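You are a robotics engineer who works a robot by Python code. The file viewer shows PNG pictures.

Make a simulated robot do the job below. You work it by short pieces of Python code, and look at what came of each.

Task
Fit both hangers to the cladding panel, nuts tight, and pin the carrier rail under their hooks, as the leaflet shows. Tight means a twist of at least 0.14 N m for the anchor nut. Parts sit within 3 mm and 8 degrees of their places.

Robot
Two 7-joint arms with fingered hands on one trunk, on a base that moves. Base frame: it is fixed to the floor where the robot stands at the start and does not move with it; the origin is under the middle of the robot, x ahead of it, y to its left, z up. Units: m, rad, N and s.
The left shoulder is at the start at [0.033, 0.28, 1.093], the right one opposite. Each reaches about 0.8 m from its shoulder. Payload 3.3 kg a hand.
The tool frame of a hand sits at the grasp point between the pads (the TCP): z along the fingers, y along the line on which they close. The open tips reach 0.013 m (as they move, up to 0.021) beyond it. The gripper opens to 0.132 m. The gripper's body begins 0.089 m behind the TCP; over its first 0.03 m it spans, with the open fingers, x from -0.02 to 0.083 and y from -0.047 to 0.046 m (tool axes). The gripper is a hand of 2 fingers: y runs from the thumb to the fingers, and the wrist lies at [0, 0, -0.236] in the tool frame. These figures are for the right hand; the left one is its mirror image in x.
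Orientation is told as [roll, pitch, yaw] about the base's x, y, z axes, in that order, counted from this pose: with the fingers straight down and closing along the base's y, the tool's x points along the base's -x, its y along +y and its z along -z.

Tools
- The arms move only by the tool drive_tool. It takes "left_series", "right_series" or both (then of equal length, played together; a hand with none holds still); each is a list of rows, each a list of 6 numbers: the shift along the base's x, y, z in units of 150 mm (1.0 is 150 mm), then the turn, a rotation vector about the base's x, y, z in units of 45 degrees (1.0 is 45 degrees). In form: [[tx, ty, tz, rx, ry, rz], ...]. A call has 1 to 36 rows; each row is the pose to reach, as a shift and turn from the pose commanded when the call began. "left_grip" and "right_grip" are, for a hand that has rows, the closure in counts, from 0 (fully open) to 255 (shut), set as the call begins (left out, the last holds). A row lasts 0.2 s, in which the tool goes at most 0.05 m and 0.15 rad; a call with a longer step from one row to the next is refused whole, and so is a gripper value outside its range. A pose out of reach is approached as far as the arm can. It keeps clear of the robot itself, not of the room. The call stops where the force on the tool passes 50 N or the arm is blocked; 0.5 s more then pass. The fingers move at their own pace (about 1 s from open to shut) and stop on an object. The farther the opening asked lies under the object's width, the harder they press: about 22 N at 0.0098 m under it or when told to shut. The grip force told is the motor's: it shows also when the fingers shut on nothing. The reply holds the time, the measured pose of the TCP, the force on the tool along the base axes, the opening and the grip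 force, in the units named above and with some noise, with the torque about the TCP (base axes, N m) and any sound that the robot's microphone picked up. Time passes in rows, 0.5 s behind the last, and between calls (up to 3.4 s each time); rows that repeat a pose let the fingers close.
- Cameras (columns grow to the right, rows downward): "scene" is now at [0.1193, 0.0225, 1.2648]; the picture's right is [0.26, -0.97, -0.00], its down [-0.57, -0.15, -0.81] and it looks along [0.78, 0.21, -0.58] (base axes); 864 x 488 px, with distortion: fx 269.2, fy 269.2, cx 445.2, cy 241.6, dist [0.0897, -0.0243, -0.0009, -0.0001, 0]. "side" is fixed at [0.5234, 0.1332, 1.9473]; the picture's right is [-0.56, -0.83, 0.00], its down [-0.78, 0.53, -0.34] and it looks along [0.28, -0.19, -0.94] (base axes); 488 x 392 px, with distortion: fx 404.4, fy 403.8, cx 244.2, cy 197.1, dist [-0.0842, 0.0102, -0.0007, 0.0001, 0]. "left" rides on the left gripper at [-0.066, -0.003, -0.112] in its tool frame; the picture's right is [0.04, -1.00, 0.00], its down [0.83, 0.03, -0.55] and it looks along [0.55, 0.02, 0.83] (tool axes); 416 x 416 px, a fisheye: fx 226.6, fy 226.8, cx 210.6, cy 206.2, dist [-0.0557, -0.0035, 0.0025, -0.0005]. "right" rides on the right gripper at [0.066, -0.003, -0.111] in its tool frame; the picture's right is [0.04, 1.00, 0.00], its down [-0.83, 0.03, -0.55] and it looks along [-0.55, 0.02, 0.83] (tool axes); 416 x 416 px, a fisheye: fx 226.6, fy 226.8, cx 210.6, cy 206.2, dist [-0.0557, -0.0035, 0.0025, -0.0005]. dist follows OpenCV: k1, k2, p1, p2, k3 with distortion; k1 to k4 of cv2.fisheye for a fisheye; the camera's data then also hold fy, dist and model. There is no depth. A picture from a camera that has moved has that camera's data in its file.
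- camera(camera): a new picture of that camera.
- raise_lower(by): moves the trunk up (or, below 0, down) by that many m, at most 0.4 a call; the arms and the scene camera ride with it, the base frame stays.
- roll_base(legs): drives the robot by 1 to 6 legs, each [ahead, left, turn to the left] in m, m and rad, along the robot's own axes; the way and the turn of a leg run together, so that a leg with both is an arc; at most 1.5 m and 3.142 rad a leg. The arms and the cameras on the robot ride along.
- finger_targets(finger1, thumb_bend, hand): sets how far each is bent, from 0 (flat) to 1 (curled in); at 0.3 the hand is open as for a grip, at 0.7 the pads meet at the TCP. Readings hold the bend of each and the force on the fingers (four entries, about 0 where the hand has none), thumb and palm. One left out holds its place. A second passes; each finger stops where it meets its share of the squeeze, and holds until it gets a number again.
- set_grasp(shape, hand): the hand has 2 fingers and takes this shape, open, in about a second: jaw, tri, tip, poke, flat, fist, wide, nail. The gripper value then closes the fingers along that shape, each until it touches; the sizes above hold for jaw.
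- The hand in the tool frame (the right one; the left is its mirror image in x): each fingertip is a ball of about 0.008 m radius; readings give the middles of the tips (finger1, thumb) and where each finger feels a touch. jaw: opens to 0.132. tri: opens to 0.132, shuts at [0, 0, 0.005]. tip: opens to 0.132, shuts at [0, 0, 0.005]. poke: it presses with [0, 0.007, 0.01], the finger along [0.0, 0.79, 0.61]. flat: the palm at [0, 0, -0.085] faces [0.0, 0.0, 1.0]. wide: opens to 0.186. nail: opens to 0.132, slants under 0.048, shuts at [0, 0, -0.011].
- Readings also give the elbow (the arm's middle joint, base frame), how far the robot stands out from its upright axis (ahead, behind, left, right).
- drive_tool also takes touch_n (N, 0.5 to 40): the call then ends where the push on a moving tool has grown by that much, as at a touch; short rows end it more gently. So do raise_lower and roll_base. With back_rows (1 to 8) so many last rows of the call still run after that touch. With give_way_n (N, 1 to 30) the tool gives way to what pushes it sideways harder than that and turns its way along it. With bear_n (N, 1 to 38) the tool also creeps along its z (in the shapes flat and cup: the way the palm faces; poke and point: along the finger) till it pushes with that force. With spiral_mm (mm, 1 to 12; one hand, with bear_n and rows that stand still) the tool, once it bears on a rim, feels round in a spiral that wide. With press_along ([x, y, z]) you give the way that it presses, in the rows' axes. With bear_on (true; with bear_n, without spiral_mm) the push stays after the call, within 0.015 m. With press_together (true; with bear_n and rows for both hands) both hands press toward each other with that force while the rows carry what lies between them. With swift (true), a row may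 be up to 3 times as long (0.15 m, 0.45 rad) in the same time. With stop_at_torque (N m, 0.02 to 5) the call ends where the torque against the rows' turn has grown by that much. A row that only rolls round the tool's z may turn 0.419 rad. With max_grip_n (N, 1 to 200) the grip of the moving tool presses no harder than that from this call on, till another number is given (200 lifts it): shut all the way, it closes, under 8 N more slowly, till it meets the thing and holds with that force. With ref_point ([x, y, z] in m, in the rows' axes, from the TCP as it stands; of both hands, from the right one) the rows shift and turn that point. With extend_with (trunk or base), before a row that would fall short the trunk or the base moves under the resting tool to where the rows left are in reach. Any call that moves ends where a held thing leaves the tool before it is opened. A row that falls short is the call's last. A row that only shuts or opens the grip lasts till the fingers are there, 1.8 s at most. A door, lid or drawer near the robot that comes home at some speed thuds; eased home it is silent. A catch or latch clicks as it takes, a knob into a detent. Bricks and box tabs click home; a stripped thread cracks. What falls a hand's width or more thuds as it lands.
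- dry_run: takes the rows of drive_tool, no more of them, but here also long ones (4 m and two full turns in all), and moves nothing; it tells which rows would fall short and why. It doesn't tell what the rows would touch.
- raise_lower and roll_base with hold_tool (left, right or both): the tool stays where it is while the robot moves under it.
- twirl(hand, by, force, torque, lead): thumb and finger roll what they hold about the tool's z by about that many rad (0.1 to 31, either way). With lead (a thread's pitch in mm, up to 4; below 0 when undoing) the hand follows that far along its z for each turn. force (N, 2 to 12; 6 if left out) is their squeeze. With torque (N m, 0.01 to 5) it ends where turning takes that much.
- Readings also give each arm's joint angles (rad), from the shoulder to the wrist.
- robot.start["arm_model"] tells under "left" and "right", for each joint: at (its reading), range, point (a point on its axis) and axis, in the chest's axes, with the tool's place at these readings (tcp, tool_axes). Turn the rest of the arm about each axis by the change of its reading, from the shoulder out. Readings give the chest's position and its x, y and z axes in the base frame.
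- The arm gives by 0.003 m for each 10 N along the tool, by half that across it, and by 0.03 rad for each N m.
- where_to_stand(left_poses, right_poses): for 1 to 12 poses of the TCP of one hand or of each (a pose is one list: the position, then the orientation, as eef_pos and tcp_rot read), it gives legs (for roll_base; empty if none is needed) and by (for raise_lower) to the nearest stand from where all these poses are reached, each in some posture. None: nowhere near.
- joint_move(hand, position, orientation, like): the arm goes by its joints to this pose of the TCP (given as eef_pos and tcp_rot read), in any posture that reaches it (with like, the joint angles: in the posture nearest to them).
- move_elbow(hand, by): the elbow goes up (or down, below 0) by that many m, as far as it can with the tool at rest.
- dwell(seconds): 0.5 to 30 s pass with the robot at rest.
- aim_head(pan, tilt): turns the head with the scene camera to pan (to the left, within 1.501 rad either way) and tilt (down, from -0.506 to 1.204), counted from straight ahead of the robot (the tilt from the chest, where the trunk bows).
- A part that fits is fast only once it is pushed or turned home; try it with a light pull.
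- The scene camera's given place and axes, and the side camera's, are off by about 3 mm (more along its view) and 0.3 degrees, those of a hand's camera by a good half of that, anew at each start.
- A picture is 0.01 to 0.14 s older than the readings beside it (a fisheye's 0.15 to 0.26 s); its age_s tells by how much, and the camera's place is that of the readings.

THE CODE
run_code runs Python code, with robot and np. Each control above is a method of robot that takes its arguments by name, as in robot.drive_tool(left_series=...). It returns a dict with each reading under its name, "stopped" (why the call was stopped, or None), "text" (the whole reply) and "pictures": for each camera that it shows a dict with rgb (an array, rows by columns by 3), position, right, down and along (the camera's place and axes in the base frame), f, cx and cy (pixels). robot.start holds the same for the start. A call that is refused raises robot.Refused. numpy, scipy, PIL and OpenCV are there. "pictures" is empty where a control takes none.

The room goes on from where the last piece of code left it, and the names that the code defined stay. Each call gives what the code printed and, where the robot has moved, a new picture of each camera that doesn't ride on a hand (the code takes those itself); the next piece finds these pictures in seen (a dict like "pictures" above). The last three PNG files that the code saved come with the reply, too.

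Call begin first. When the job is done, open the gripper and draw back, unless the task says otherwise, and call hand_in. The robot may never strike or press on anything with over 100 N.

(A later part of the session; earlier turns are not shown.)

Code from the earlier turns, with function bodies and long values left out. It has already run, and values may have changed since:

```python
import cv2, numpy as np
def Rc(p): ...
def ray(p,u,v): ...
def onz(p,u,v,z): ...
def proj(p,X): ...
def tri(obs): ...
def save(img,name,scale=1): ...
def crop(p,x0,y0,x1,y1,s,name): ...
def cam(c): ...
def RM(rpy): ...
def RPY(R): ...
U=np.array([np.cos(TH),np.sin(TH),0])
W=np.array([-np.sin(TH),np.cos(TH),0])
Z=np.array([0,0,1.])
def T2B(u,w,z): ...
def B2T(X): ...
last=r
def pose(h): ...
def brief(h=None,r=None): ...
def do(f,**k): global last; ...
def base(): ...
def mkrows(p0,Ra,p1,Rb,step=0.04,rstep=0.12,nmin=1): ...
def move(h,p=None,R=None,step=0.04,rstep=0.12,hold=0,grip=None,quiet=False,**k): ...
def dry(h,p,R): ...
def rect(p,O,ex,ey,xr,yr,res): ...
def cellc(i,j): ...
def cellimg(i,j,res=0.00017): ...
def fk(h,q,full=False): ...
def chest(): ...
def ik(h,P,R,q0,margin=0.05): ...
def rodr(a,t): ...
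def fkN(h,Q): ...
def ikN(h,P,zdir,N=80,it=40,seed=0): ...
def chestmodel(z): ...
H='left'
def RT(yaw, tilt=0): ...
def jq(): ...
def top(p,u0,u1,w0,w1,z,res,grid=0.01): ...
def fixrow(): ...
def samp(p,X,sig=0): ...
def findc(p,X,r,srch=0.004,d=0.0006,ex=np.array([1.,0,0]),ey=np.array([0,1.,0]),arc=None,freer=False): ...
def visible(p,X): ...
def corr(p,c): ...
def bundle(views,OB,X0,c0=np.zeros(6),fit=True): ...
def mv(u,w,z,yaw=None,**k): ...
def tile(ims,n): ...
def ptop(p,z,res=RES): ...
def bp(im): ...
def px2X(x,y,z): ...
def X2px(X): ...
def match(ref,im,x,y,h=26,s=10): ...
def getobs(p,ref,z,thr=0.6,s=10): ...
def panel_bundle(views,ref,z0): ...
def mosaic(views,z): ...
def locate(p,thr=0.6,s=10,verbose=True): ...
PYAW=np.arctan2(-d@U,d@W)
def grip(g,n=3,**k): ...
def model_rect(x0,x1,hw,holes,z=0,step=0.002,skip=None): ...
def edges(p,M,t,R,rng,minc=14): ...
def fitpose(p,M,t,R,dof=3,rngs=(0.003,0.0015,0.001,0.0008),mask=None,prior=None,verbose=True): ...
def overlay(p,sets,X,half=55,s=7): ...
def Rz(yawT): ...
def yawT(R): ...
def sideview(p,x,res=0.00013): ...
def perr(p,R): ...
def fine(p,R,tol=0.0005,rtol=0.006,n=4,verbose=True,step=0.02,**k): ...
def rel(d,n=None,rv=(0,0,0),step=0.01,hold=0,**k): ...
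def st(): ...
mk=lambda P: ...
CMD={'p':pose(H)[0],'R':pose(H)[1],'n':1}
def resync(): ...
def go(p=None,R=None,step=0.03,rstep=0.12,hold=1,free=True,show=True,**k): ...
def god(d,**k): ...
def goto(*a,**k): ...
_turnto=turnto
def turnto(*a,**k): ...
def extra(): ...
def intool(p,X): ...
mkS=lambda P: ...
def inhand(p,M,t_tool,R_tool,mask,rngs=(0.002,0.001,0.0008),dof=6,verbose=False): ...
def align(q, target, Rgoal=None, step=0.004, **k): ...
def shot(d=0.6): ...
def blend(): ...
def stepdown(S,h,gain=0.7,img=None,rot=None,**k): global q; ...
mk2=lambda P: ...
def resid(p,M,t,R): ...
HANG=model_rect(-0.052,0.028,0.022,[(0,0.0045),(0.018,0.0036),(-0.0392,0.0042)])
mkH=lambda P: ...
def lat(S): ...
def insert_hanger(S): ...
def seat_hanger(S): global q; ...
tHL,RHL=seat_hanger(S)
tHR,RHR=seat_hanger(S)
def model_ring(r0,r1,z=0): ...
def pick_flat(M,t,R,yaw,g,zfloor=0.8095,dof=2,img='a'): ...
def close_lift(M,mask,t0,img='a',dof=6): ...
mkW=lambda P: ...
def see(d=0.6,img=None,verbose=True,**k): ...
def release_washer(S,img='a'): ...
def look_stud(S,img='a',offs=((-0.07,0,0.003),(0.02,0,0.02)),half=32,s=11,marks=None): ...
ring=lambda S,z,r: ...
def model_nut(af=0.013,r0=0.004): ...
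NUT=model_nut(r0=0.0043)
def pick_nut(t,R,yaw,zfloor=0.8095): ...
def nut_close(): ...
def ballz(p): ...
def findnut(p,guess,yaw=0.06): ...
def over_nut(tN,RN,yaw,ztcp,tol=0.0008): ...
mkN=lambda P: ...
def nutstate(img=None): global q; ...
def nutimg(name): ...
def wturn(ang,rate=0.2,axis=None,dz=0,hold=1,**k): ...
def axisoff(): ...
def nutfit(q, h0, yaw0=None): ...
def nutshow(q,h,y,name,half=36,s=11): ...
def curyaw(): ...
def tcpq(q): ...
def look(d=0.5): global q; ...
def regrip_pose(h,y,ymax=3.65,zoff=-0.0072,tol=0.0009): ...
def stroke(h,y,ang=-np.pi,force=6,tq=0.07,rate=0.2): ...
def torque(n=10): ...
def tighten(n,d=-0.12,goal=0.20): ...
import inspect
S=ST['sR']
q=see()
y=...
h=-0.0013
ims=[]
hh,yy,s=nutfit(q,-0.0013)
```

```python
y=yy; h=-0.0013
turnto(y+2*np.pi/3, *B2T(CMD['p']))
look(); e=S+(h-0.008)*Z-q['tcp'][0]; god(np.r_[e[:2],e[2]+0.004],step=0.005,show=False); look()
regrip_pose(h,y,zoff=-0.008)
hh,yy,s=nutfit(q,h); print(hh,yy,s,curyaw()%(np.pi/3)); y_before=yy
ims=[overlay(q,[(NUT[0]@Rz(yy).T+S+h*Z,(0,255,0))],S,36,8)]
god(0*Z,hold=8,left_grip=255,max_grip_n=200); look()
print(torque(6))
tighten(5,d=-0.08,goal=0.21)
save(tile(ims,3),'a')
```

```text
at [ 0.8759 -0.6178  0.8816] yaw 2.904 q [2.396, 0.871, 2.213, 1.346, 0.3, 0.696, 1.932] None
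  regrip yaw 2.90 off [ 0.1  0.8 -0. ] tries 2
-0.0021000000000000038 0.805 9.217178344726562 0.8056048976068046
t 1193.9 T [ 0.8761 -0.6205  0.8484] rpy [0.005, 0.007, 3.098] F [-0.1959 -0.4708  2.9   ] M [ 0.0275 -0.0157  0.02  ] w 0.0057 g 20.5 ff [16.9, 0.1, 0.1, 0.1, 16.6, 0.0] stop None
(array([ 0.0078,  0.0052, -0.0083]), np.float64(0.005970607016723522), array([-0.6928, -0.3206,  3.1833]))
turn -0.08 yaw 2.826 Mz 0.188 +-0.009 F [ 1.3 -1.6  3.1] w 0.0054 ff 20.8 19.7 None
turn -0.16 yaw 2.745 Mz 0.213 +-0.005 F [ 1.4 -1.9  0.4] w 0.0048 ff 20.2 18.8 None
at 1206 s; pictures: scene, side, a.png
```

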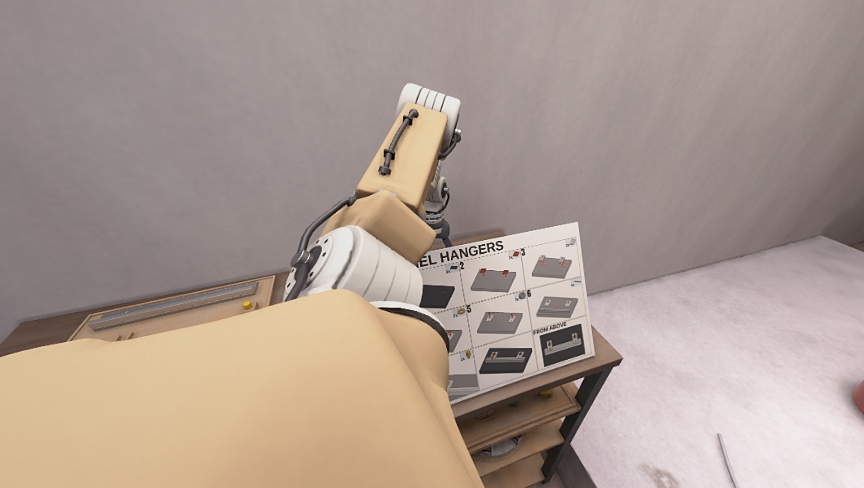

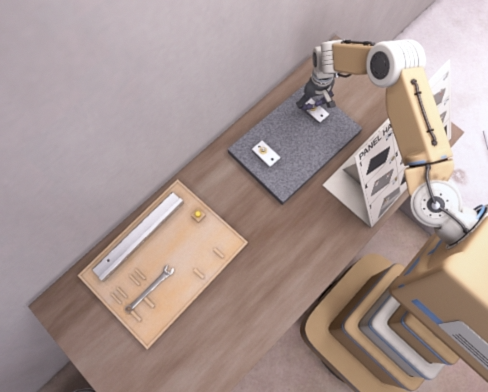

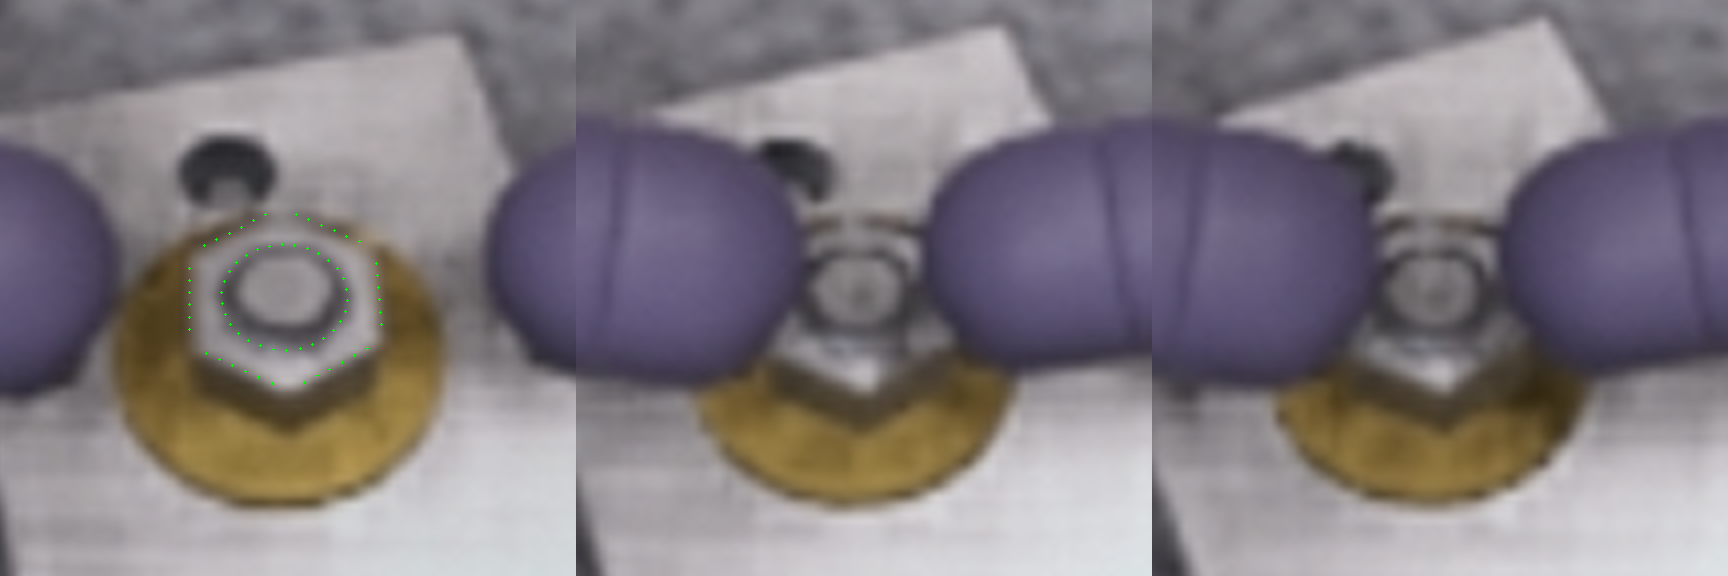

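```python
god(0*Z,hold=3,left_grip=208); look()
hh,yy,s=nutfit(q,-0.0013); print('hex',y_before,'->',yy)
god(0.04*Z,step=0.008)
do('set_grasp',shape='jaw',hand='left'); resync()
god(0.02*Z,step=0.01,show=False)
turnto(np.pi+PYAW,0.81,-0.62,0.885)
qs=[]
look(); qs.append(q)
tHR2,RHR2=fitpose(q,HANG,tHR,RHR,3,rngs=(0.002,0.001,0.0008)); print('was',B2T(tHR),yawT(RHR))
a=overlay(q,[(HANG[0]@RHR2.T+tHR2,(0,255,0))],tHR2-0.012*U,75,5)
go(T2B(0.815,-0.42,0.885),step=0.03); look(); qs.append(q)
tHL2,RHL2=fitpose(q,HANG,tHL,RHL,3,rngs=(0.002,0.001,0.0008)); print('was',B2T(tHL),yawT(RHL))
b=overlay(q,[(HANG[0]@RHL2.T+tHL2,(0,255,0))],tHL2-0.012*U,75,5)
save(np.hstack([b,a]),'a'); jq()
```

```text
t 1208.0 T [ 0.8746 -0.6201  0.8486] rpy [0.003, 0.004, 2.938] F [ 0.608  -0.0194 -0.1   ] M [-0.0059  0.0216 -0.03  ] w 0.0233 g 0.1 ff [0.1, 0.0, 0.0, 0.0, 0.1, 0.0] stop None
hex 0.805 -> 0.77
t 1210.1 T [ 0.8764 -0.6201  0.8869] rpy [0.003, 0.004, 2.938] F [0.5488 0.7062 0.5   ] M [ 0.0275 -0.0157 -0.02  ] w 0.0233 g 0.1 ff [0.1, 0.1, 0.0, 0.1, 0.1, 0.1] stop None
at [ 0.8096 -0.6168  0.8843] yaw 3.108 q [2.505, 0.724, 2.215, 1.702, 0.209, 0.503, 2.11] None
fit n 173 med px 0.21 T [ 0.8772 -0.6191  0.8452] rpy_T [-0.017  -0.0057 -0.0427]
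was [ 0.8765 -0.619   0.8452] -0.033863638597542156
t 1215.8 T [ 0.8132 -0.4214  0.8826] rpy [0.003, -0.004, -2.979] F [ 0.2357 -0.8628 -0.6   ] M [-0.0078  0.0118  0.    ] w 0.1318 g 0.0 ff [0.0, 0.0, 0.1, 0.1, 0.0, 0.0] stop None
fit n 173 med px 0.27 T [ 0.8835 -0.3987  0.846 ] rpy_T [-0.0126 -0.0003 -0.04  ]
was [ 0.8835 -0.3988  0.846 ] -0.028832656428304126
q [2.646, 0.88, 1.536, 1.88, 0.586, 0.337, 1.723] elbowT [ 0.6925 -0.5075  1.3344] chestz 1.1918
at 1216 s; pictures: scene, side, a.png
```

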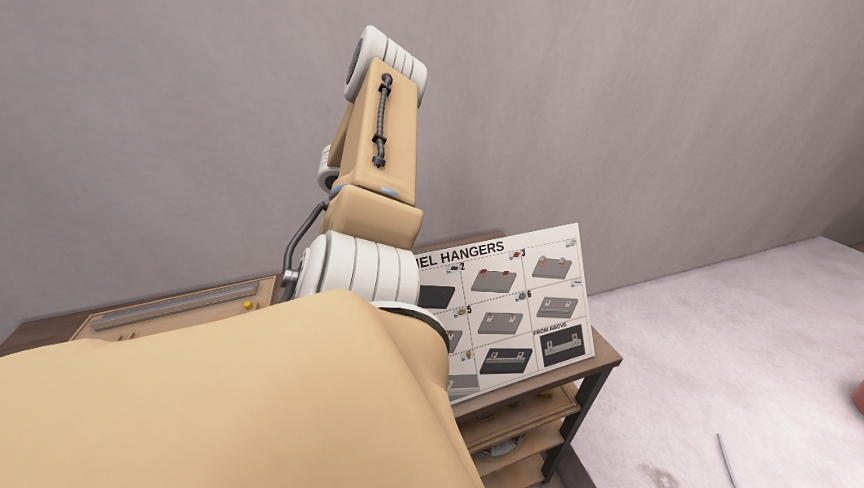

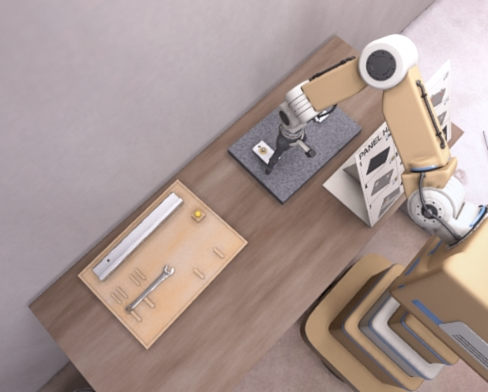

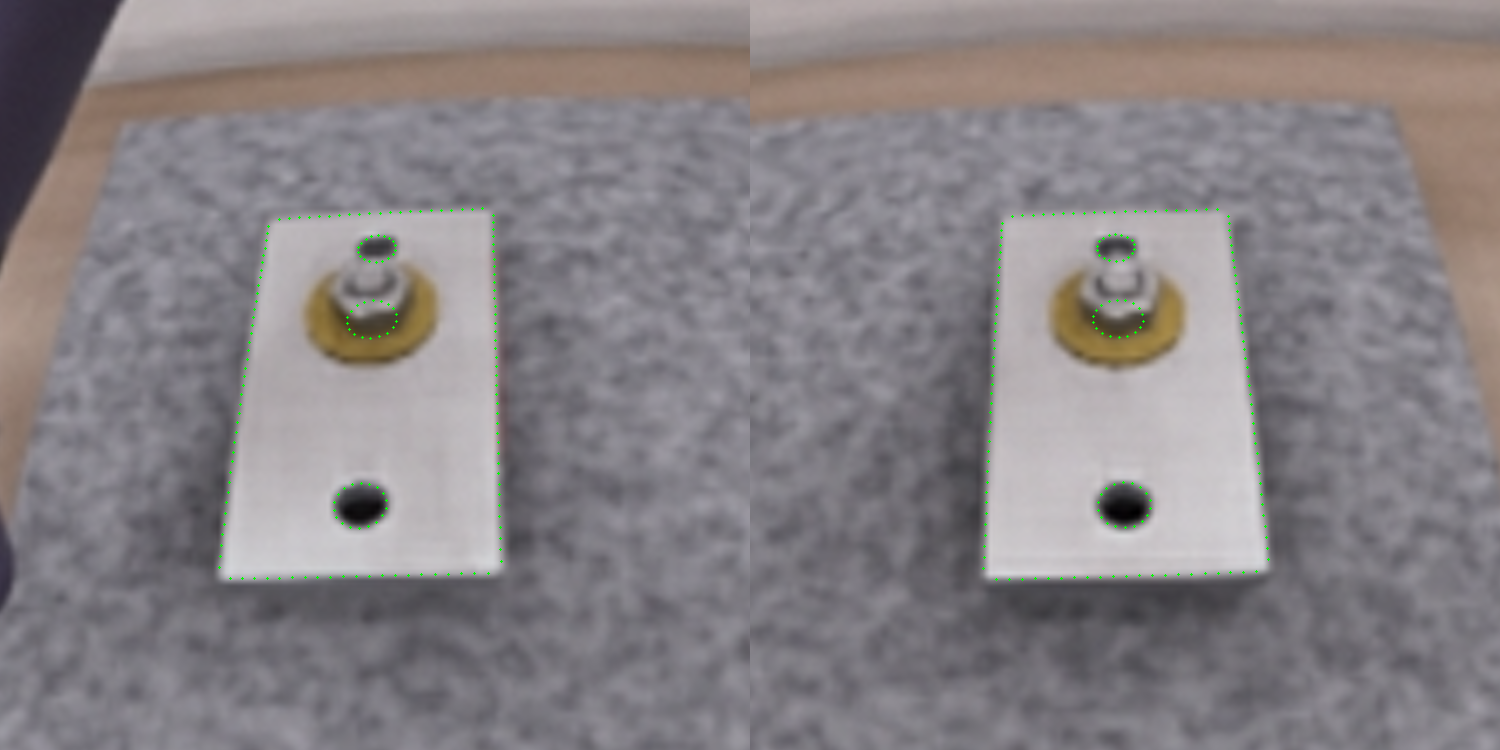

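```python
import os,glob
print(os.getcwd(), sorted(glob.glob('*.png')))
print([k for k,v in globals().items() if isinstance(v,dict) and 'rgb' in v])
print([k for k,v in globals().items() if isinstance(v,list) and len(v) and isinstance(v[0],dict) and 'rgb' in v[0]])
p=cam('scene'); im=p['rgb'][215:410,410:610]
save(cv2.resize(im,None,fx=5,fy=5,interpolation=cv2.INTER_CUBIC),'a')
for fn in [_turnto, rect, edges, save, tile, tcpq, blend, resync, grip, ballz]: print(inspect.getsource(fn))
```

```text
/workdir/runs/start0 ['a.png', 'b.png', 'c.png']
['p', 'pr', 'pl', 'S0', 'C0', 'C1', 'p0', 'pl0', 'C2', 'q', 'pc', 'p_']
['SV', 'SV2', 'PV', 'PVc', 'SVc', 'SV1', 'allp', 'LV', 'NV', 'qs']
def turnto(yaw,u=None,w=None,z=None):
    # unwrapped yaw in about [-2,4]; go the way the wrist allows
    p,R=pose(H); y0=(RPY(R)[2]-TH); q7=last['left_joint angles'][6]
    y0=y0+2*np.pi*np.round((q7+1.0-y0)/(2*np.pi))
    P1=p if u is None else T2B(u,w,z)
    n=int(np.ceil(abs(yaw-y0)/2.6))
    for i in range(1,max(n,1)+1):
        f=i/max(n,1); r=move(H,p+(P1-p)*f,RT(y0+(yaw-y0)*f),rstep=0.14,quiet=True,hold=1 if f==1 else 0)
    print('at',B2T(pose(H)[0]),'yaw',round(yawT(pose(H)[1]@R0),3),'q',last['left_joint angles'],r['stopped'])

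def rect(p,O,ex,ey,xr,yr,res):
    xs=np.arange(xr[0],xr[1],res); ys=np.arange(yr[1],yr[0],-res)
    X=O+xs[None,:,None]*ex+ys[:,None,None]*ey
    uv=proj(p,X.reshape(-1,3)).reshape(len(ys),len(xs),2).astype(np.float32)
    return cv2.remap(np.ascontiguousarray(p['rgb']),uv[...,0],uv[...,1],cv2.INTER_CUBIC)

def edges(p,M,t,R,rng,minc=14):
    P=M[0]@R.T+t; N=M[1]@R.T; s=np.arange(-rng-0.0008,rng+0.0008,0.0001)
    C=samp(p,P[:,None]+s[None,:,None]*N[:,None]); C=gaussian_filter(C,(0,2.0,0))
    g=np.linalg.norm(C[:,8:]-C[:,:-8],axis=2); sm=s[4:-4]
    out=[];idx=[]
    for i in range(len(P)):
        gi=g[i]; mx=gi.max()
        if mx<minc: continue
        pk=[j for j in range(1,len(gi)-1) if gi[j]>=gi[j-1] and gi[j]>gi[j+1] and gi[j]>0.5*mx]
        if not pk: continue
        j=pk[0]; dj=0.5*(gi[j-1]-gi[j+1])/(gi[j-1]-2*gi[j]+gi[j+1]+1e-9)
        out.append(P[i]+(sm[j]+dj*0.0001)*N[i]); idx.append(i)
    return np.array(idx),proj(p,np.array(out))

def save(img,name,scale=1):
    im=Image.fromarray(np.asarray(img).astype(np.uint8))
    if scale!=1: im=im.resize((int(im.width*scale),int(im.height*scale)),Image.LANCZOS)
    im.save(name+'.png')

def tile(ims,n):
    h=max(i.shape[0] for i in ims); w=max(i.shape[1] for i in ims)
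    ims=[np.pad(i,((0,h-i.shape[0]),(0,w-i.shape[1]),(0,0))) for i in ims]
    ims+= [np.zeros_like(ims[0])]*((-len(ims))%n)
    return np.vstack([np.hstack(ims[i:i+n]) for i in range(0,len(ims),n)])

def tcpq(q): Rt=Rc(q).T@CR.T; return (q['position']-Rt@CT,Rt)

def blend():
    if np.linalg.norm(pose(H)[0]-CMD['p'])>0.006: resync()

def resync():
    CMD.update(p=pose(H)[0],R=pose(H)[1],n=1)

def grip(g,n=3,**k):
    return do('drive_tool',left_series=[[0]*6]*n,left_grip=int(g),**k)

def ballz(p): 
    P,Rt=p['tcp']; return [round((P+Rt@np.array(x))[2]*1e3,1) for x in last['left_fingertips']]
at 1216 s; pictures: a.png
```

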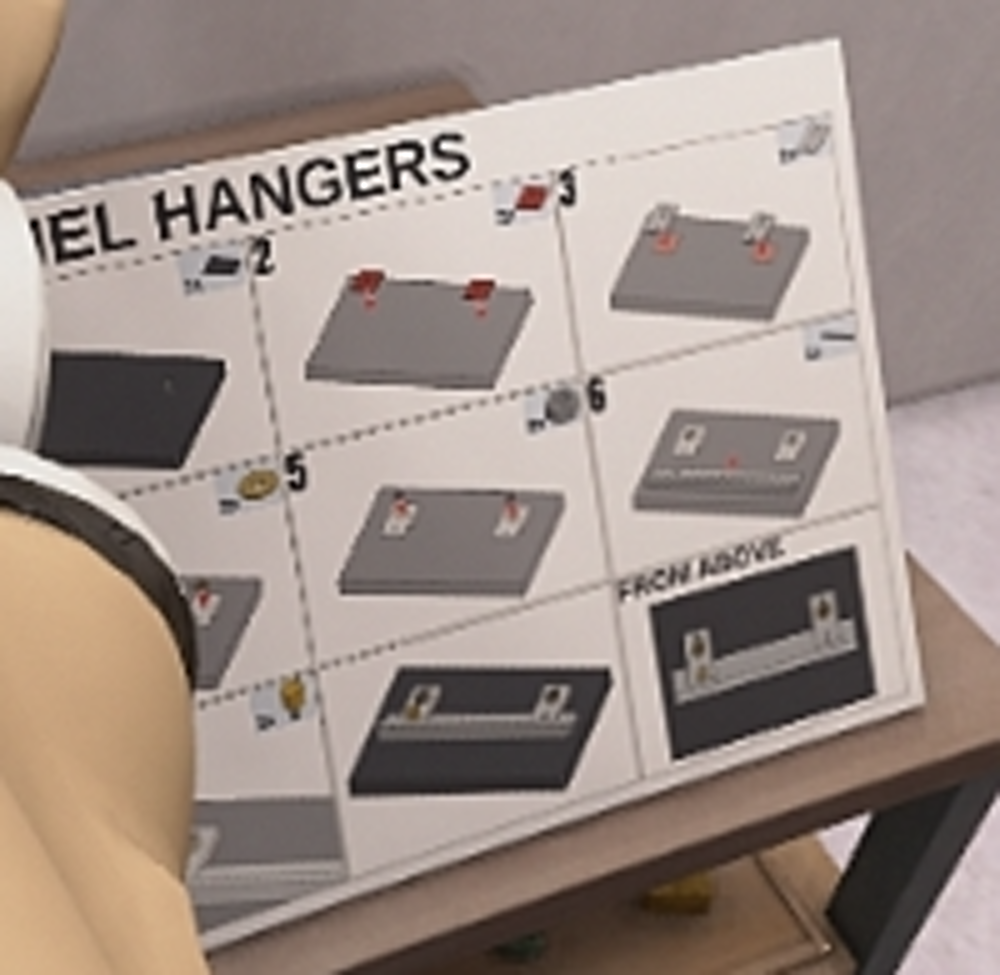

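```python
tHL,RHL,tHR,RHR=tHL2,RHL2,tHR2,RHR2
QL=q; QR=qs[0]
go(T2B(0.82,-0.60,0.90),step=0.03,show=False)
goto(0.165,0.24,-np.pi/2); st(); jq()
RV=[]
for w in (0.15,0.04,-0.09):
    turnto(np.pi+0.03,0.90,w,0.885); p=shot(); RV.append(p)
save(np.hstack([cv2.resize(p['rgb'][::-1,::-1],None,fx=1.5,fy=1.5) for p in RV]),'a')
```

```text
base T [0.1637 0.2491] -1.572 None
t 1222.0 T [0.8154 0.0503 0.9006] rpy [-0.003, -0.004, -2.984] F [-0.0194 -0.608   0.9   ] M [-0.0039 -0.0196  0.    ] w 0.1318 g 0.1 ff [0.0, 0.0, 0.0, 0.1, 0.0, 0.0] stop None
q [2.463, 0.681, 2.082, 1.689, 0.394, 0.525, 2.154] elbowT [0.6469 0.0784 1.3432] chestz 1.1917
at [0.8971 0.1499 0.8819] yaw -3.113 q [2.573, 0.99, 1.82, 1.386, 0.489, 0.63, 2.051] None
at [0.9047 0.0432 0.8856] yaw -3.113 q [2.368, 0.967, 2.215, 1.148, 0.344, 0.815, 2.213] None
at [ 0.8988 -0.0598  0.8898] yaw -3.104 q [1.937, 0.96, 2.52, 0.651, 0.663, 1.018, 2.714] None
at 1229 s; pictures: scene, side, a.png
```

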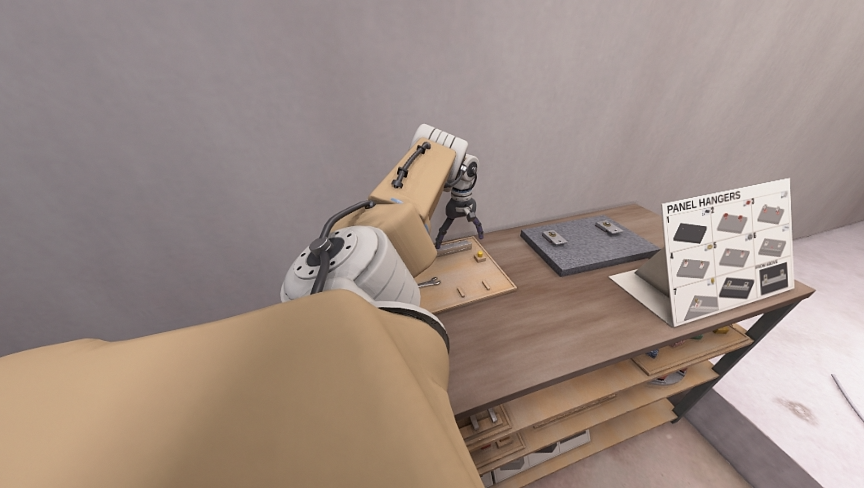

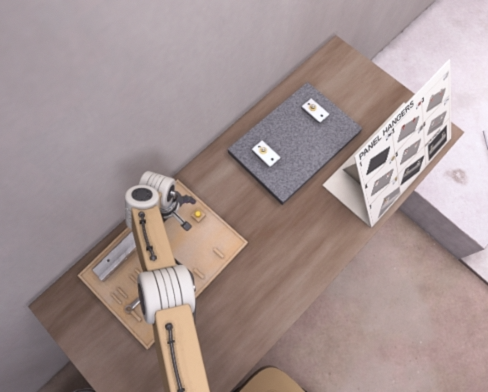

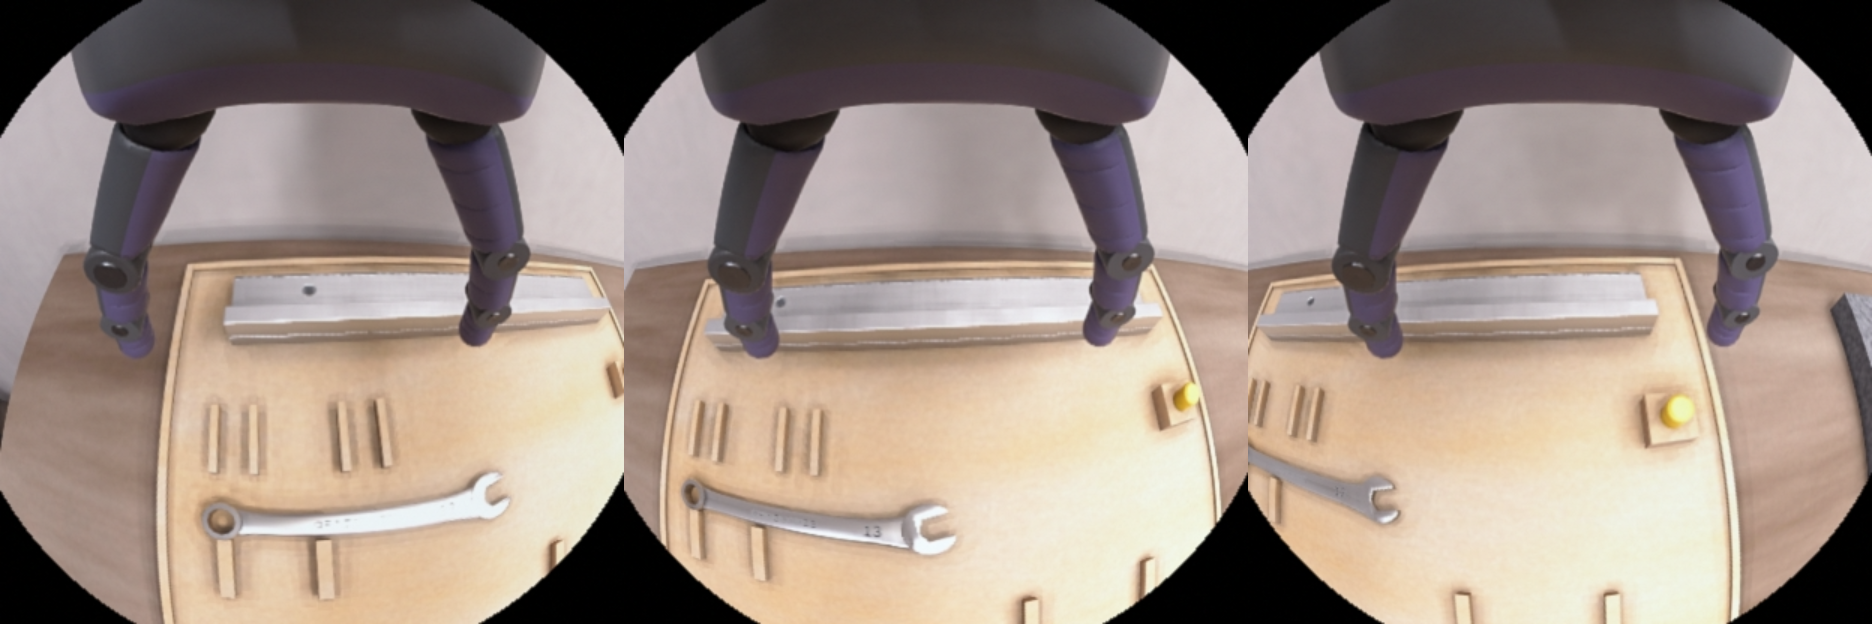

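```python
go(T2B(0.89,0.08,0.89),step=0.03,left_grip=180); print(last['left_fingertips'])
turnto(np.pi/2+0.03,0.90,0.10,0.885); RV.append(shot()); jq()
turnto(np.pi/2+0.03,0.92,0.22,0.875); RV.append(shot()); jq()
save(np.hstack([cv2.resize(p['rgb'][::-1,::-1],None,fx=2,fy=2,interpolation=cv2.INTER_CUBIC) for p in RV[-2:]]),'a')
save(np.hstack([overlay(RV[0],[],T2B(0.96,0.18,0.82),60,7),overlay(RV[2],[],T2B(0.96,-0.10,0.82),60,7)]),'b')
```

```text
t 1231.6 T [0.8907 0.08   0.8931] rpy [-0.001, 0.006, -2.907] F [ 0.3333  0.1374 -0.1   ] M [ 0.0078 -0.0118  0.02  ] w 0.0361 g 0.1 ff [0.0, 0.1, 0.0, 0.0, 0.0, 0.0] stop None
[[0.0001, 0.0259, 0.0061], [0.0004, -0.0281, 0.0047]]
at [0.8996 0.1004 0.8819] yaw 1.597 q [1.876, 0.942, 1.768, 1.037, 1.279, 0.358, 1.154] None
q [1.878, 0.942, 1.768, 1.037, 1.279, 0.358, 1.157] elbowT [0.697  0.084  1.2261] chestz 1.1924
at [0.9195 0.2176 0.8735] yaw 1.598 q [2.117, 1.19, 1.587, 1.049, 1.216, 0.4, 0.859] None
q [2.115, 1.19, 1.588, 1.049, 1.215, 0.4, 0.859] elbowT [0.7267 0.157  1.2291] chestz 1.1879
at 1237 s; pictures: scene, side, a.png, b.png
```

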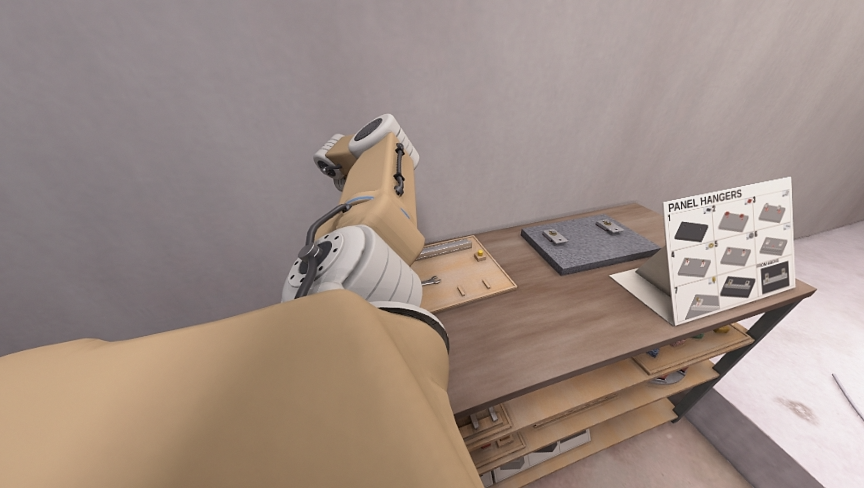

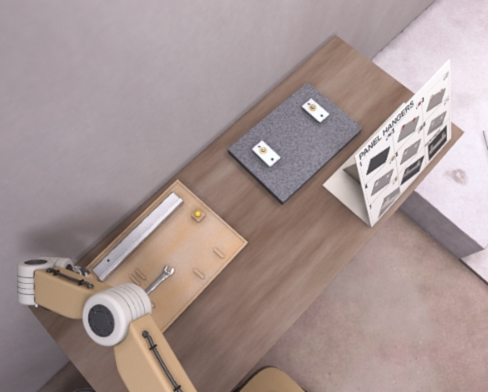

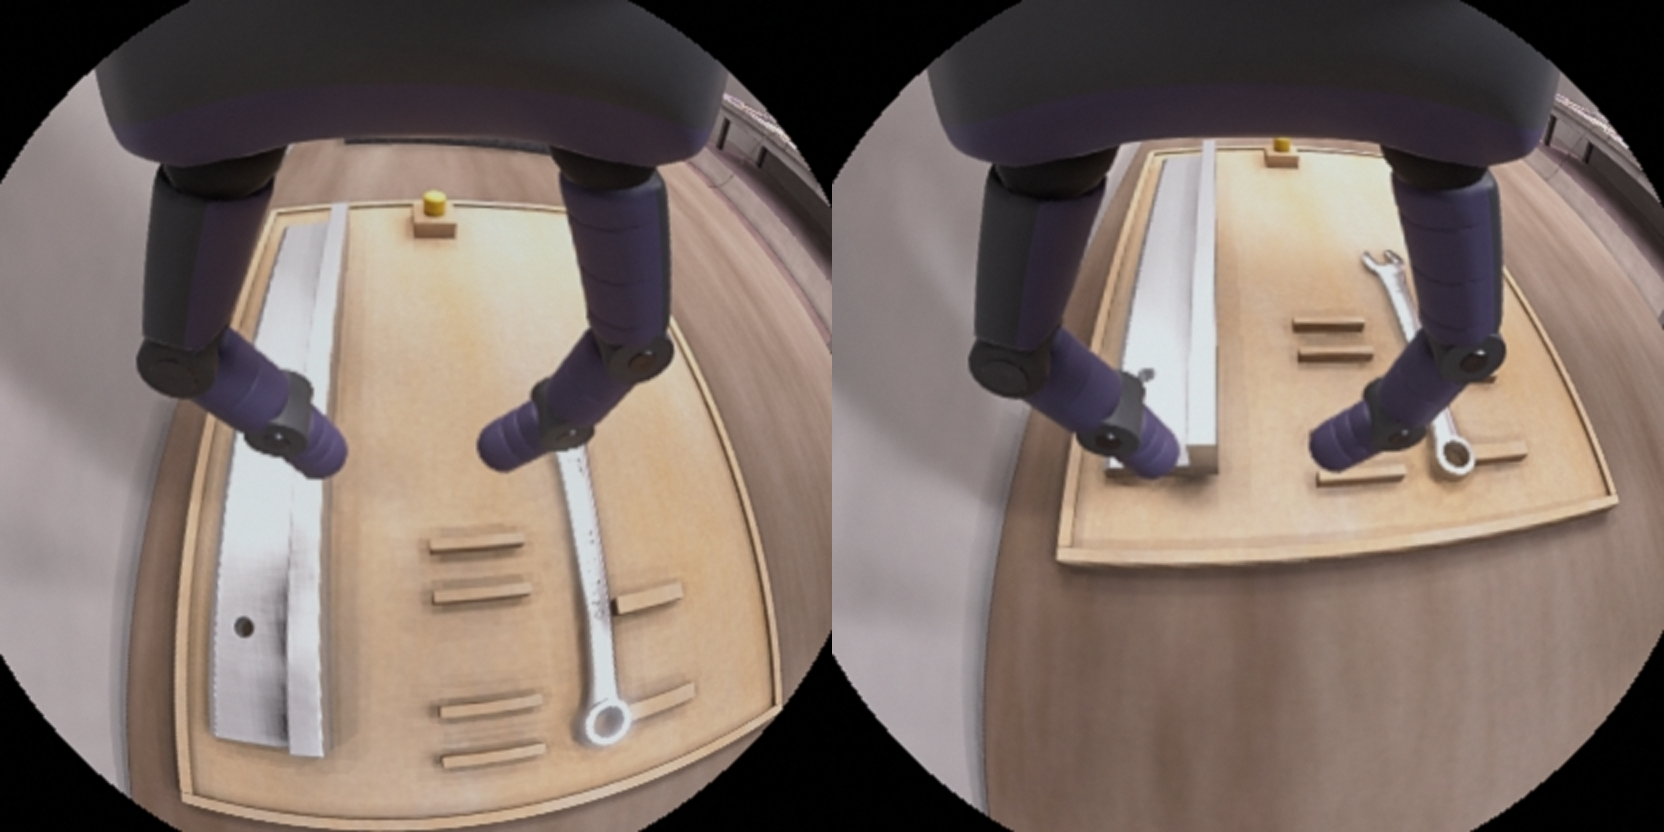

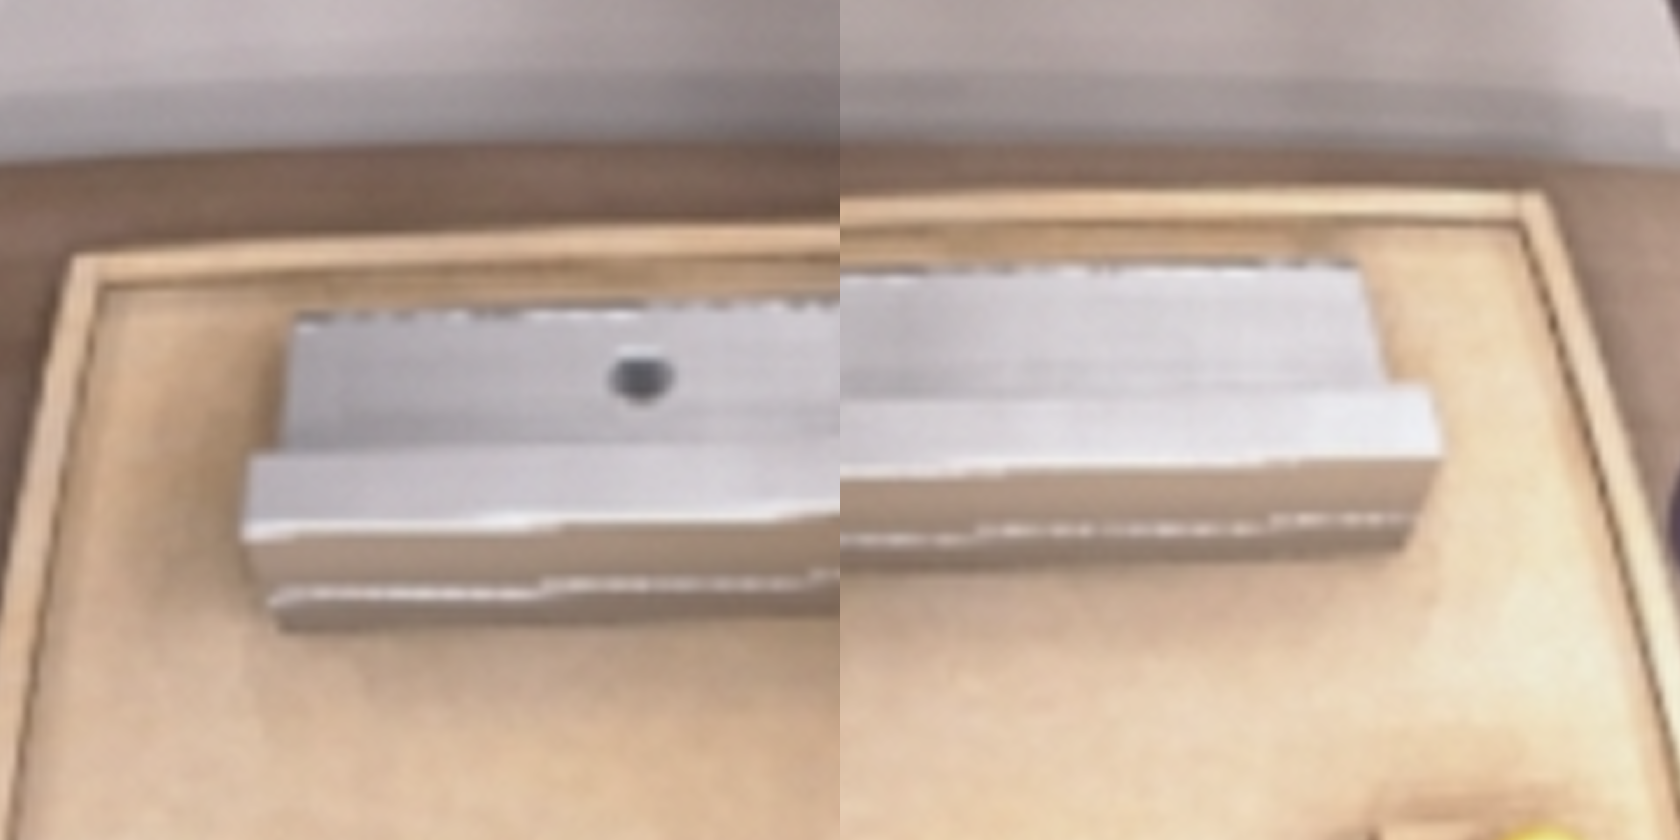

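```python
def ov2px(p,X,half,s,x,y):
    u,v=proj(p,X)[0]; x0=int(u-half); y0=int(v-half)
    return (p,x0+(2*half*s-1-x)/s,y0+(2*half*s-1-y)/s)
XL=T2B(0.96,0.18,0.82); XR=T2B(0.96,-0.10,0.82)
save(np.hstack([overlay(RV[3],[],XL,60,7),overlay(RV[4],[],XL,60,7)]),'a')
save(np.hstack([overlay(RV[1],[],XR,60,7),overlay(RV[3],[],XR,60,7)]),'b')
```

```text
at 1237 s; pictures: a.png, b.png
```

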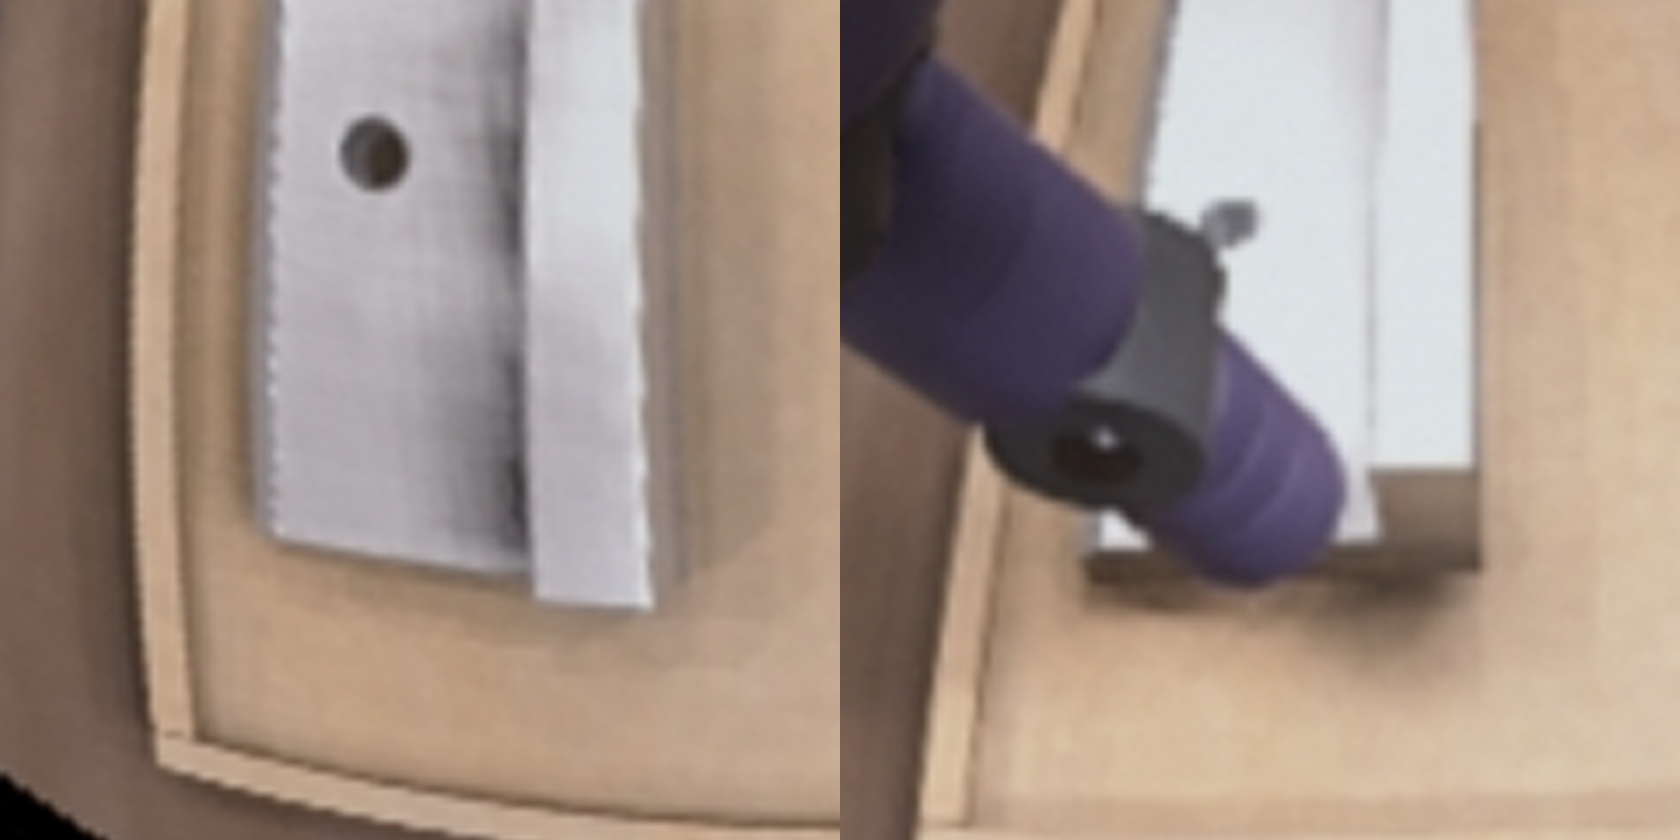

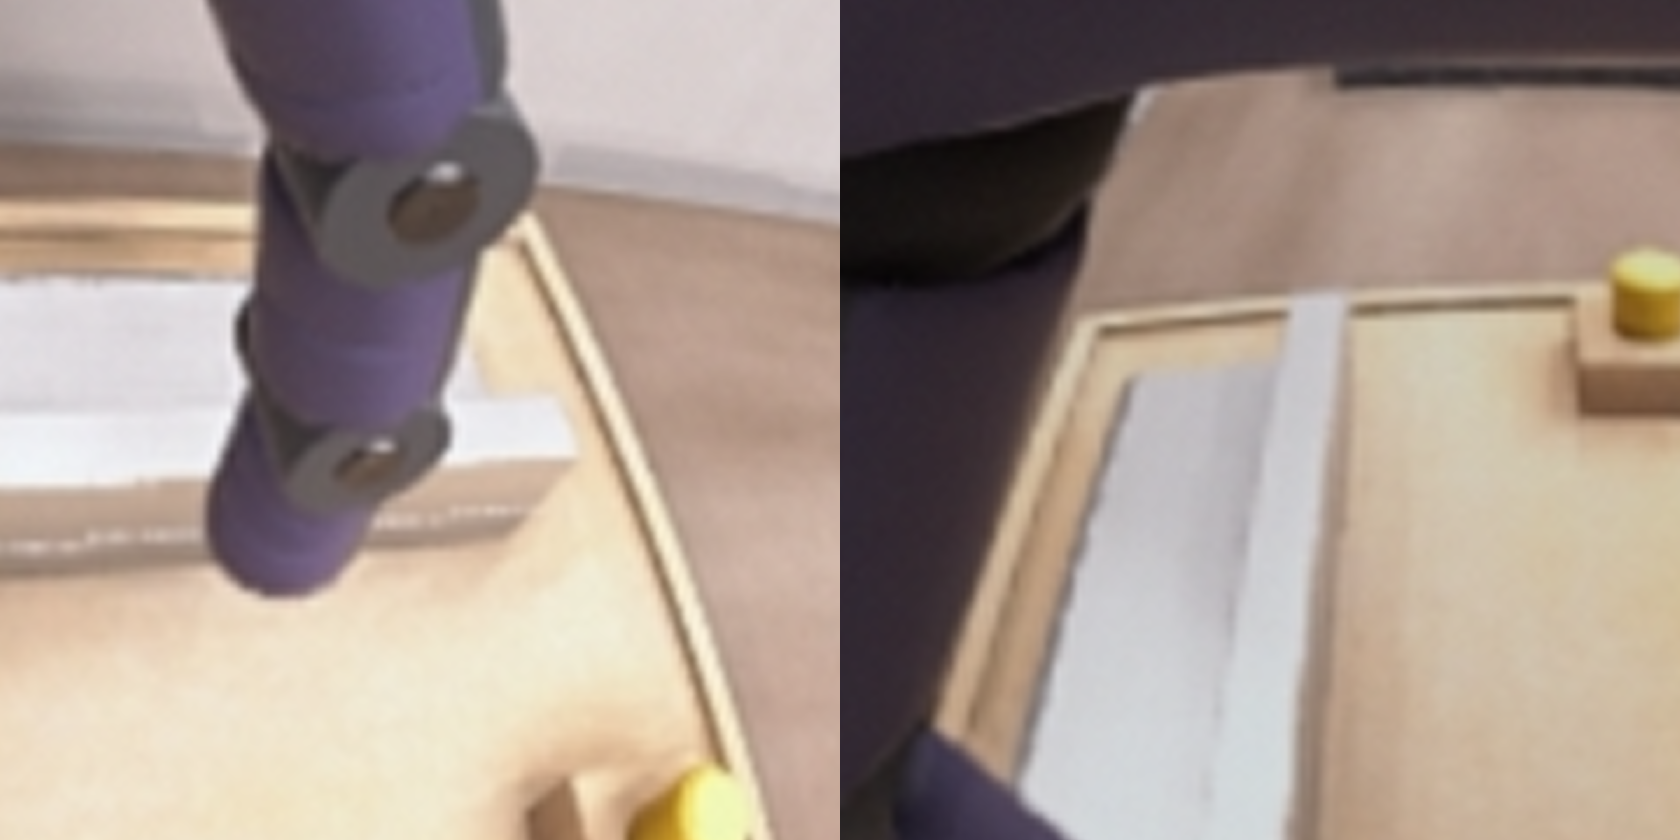

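```python
L=lambda i,x,y: ov2px(RV[i],XL,60,7,x,y); Rr=lambda i,x,y: ov2px(RV[i],XR,60,7,x,y)
pts={'L flange top near':[L(0,243,540),L(3,655,608),L(4,1472-840,467)],
'L flange top far':[L(0,250,456),L(3,535,598),L(4,1368-840,468)],
'L bottom near':[L(0,280,632),L(3,688,578),L(4,1480-840,570)],
'L leg top far':[L(0,297,320),L(3,272,537),L(4,1098-840,549)],
'hole':[L(0,642,377),L(3,376,153),L(4,1230-840,225)],
'R flange top near':[Rr(2,1443-840,457),Rr(1,579,456),Rr(3,1342-840,293)],
'R flange top far':[Rr(2,1428-840,387),Rr(1,554,394),Rr(3,1293-840,294)],
'R bottom near':[Rr(2,1405-840,549),Rr(1,508,541)],
'R leg top far':[Rr(2,1358-840,265),Rr(3,1135-840,378)]}
PT={}
for k,v in pts.items():
    X,e=tri(v); PT[k]=X; print(k,B2T(X),e)
for nm,xy in (('leg top inner',(1381-840,538)),('leg bottom far',(1085-840,582))):
    o=L(4,*xy); d=ray(*o); c=np.array(RV[4]['position']); n=PT['L flange top near']-PT['R flange top near']; n/=np.linalg.norm(n)
    X=c+d*((PT['L flange top near']-c)@n)/(d@n); print(nm,B2T(X))
```

```text
L flange top near [0.9308 0.1973 0.835 ] [array([-0.9,  0.8]), array([ 0.5, -0.3]), array([-1.3, -0.7])]
L flange top far [0.9425 0.1977 0.8358] [array([-0.8,  0.6]), array([ 0.2, -0.5]), array([-0.9, -0.6])]
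L bottom near [0.9312 0.1975 0.8109] [array([-0.5,  0.6]), array([ 0.4, -0.1]), array([-0.9, -0.5])]
L leg top far [0.9779 0.1991 0.8194] [array([-0.2,  0.3]), array([-0. , -0.1]), array([-0.2, -0.2])]
hole [0.9668 0.1488 0.8191] [array([-0.4,  0.1]), array([ 0.3, -0.4]), array([-0.3, -0.1])]
R flange top near [ 0.9429 -0.1208  0.835 ] [array([0.2, 0.3]), array([-0.7,  1. ]), array([-0.6, -0.8])]
R flange top far [ 0.9533 -0.1198  0.8361] [array([0.5, 0.1]), array([-1.1,  0.7]), array([-0.2, -0.8])]
R bottom near [ 0.9439 -0.1225  0.8073] [array([ 0. , -0.9]), array([-0.1,  0.8])]
R leg top far [ 0.9894 -0.1196  0.8193] [array([-0. ,  0.2]), array([-0.1, -0.1])]
leg top inner [0.9432 0.1978 0.8207]
leg bottom far [0.9821 0.1992 0.8109]
at 1237 s; pictures: none, as the robot has not moved
```

```python
turnto(np.pi/2+0.038,0.90,0.15,0.885)
goto(0.172,0.14,-np.pi/2); st(); jq()
ps=cam('side'); pc_=cam('scene')
P,Rt=pose(H); Wp=P+0.236*Z
print(B2T(Wp))
def mark(p,half,s):
    sets=[]
    for du,col in ((0,(255,0,0)),(0.04,(0,255,0)),(0.08,(0,0,255)),(0.12,(255,255,0))):
        sets.append((np.array([Wp+du*U+a*W for a in np.arange(-0.12,0.12,0.002)]),col))
    return overlay(p,sets,Wp-0.05*Z,half,s)[::-1,::-1]
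save(np.hstack([mark(ps,80,5),mark(pc_,80,5)]),'a')
am=robot.start['arm_model']['left']; print(am)
```

```text
at [0.8993 0.1516 0.8837] yaw 1.611 q [2.053, 0.983, 1.686, 1.206, 1.182, 0.403, 0.925] None
base T [0.1725 0.1434] -1.574 None
t 1239.5 T [0.9065 0.041  0.8833] rpy [0.004, 0.003, 1.806] F [ 0.6078  0.4905 -0.6   ] M [-0.0255  0.0255 -0.01  ] w 0.0366 g 0.1 ff [0.0, 0.0, 0.0, 0.0, 0.0, 0.1] stop None
q [2.056, 0.986, 1.682, 1.208, 1.185, 0.401, 0.922] elbowT [ 0.7111 -0.006   1.2462] chestz 1.1873
[0.9065 0.041  1.1193]
{'at': [2.71119, 0.14329, -2.13995, 1.457, -1.46224, 1.07949, -2.09579], 'range': [[-1.15192, 2.96706], [-0.40143, 2.56563], [-2.56563, 2.56563], [0.03491, 2.51327], [-1.46608, 1.46608], [-2.00713, 2.00713], [-3.00197, 3.00197]], 'point': [[0.016, 0.2141, 0.0008], [0.016, 0.2802, 0.0008], [0.0518, 0.2927, 0.0795], [0.1506, 0.2982, 0.2599], [0.2759, 0.144, 0.2835], [0.3321, 0.1753, 0.254], [0.336, 0.1753, 0.1991]], 'axis': [[0.0, -1.0, 0.0], [-0.9103, 0.0, 0.4139], [-0.4097, -0.1427, -0.901], [0.735, 0.5334, -0.4187], [-0.3457, -0.2364, -0.9081], [-0.5003, 0.8652, -0.0348], [-0.0697, -0.0002, 0.9976]], 'slides': [False, False, False, False, False, False, False], 'tcp': [0.3486, 0.1754, 0.0182], 'tool_axes': [[-0.9976, -0.0003, -0.0697], [-0.0003, 1.0, 0.0002], [0.0697, 0.0002, -0.9976]]}
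at 1240 s; pictures: scene, side, a.png
```

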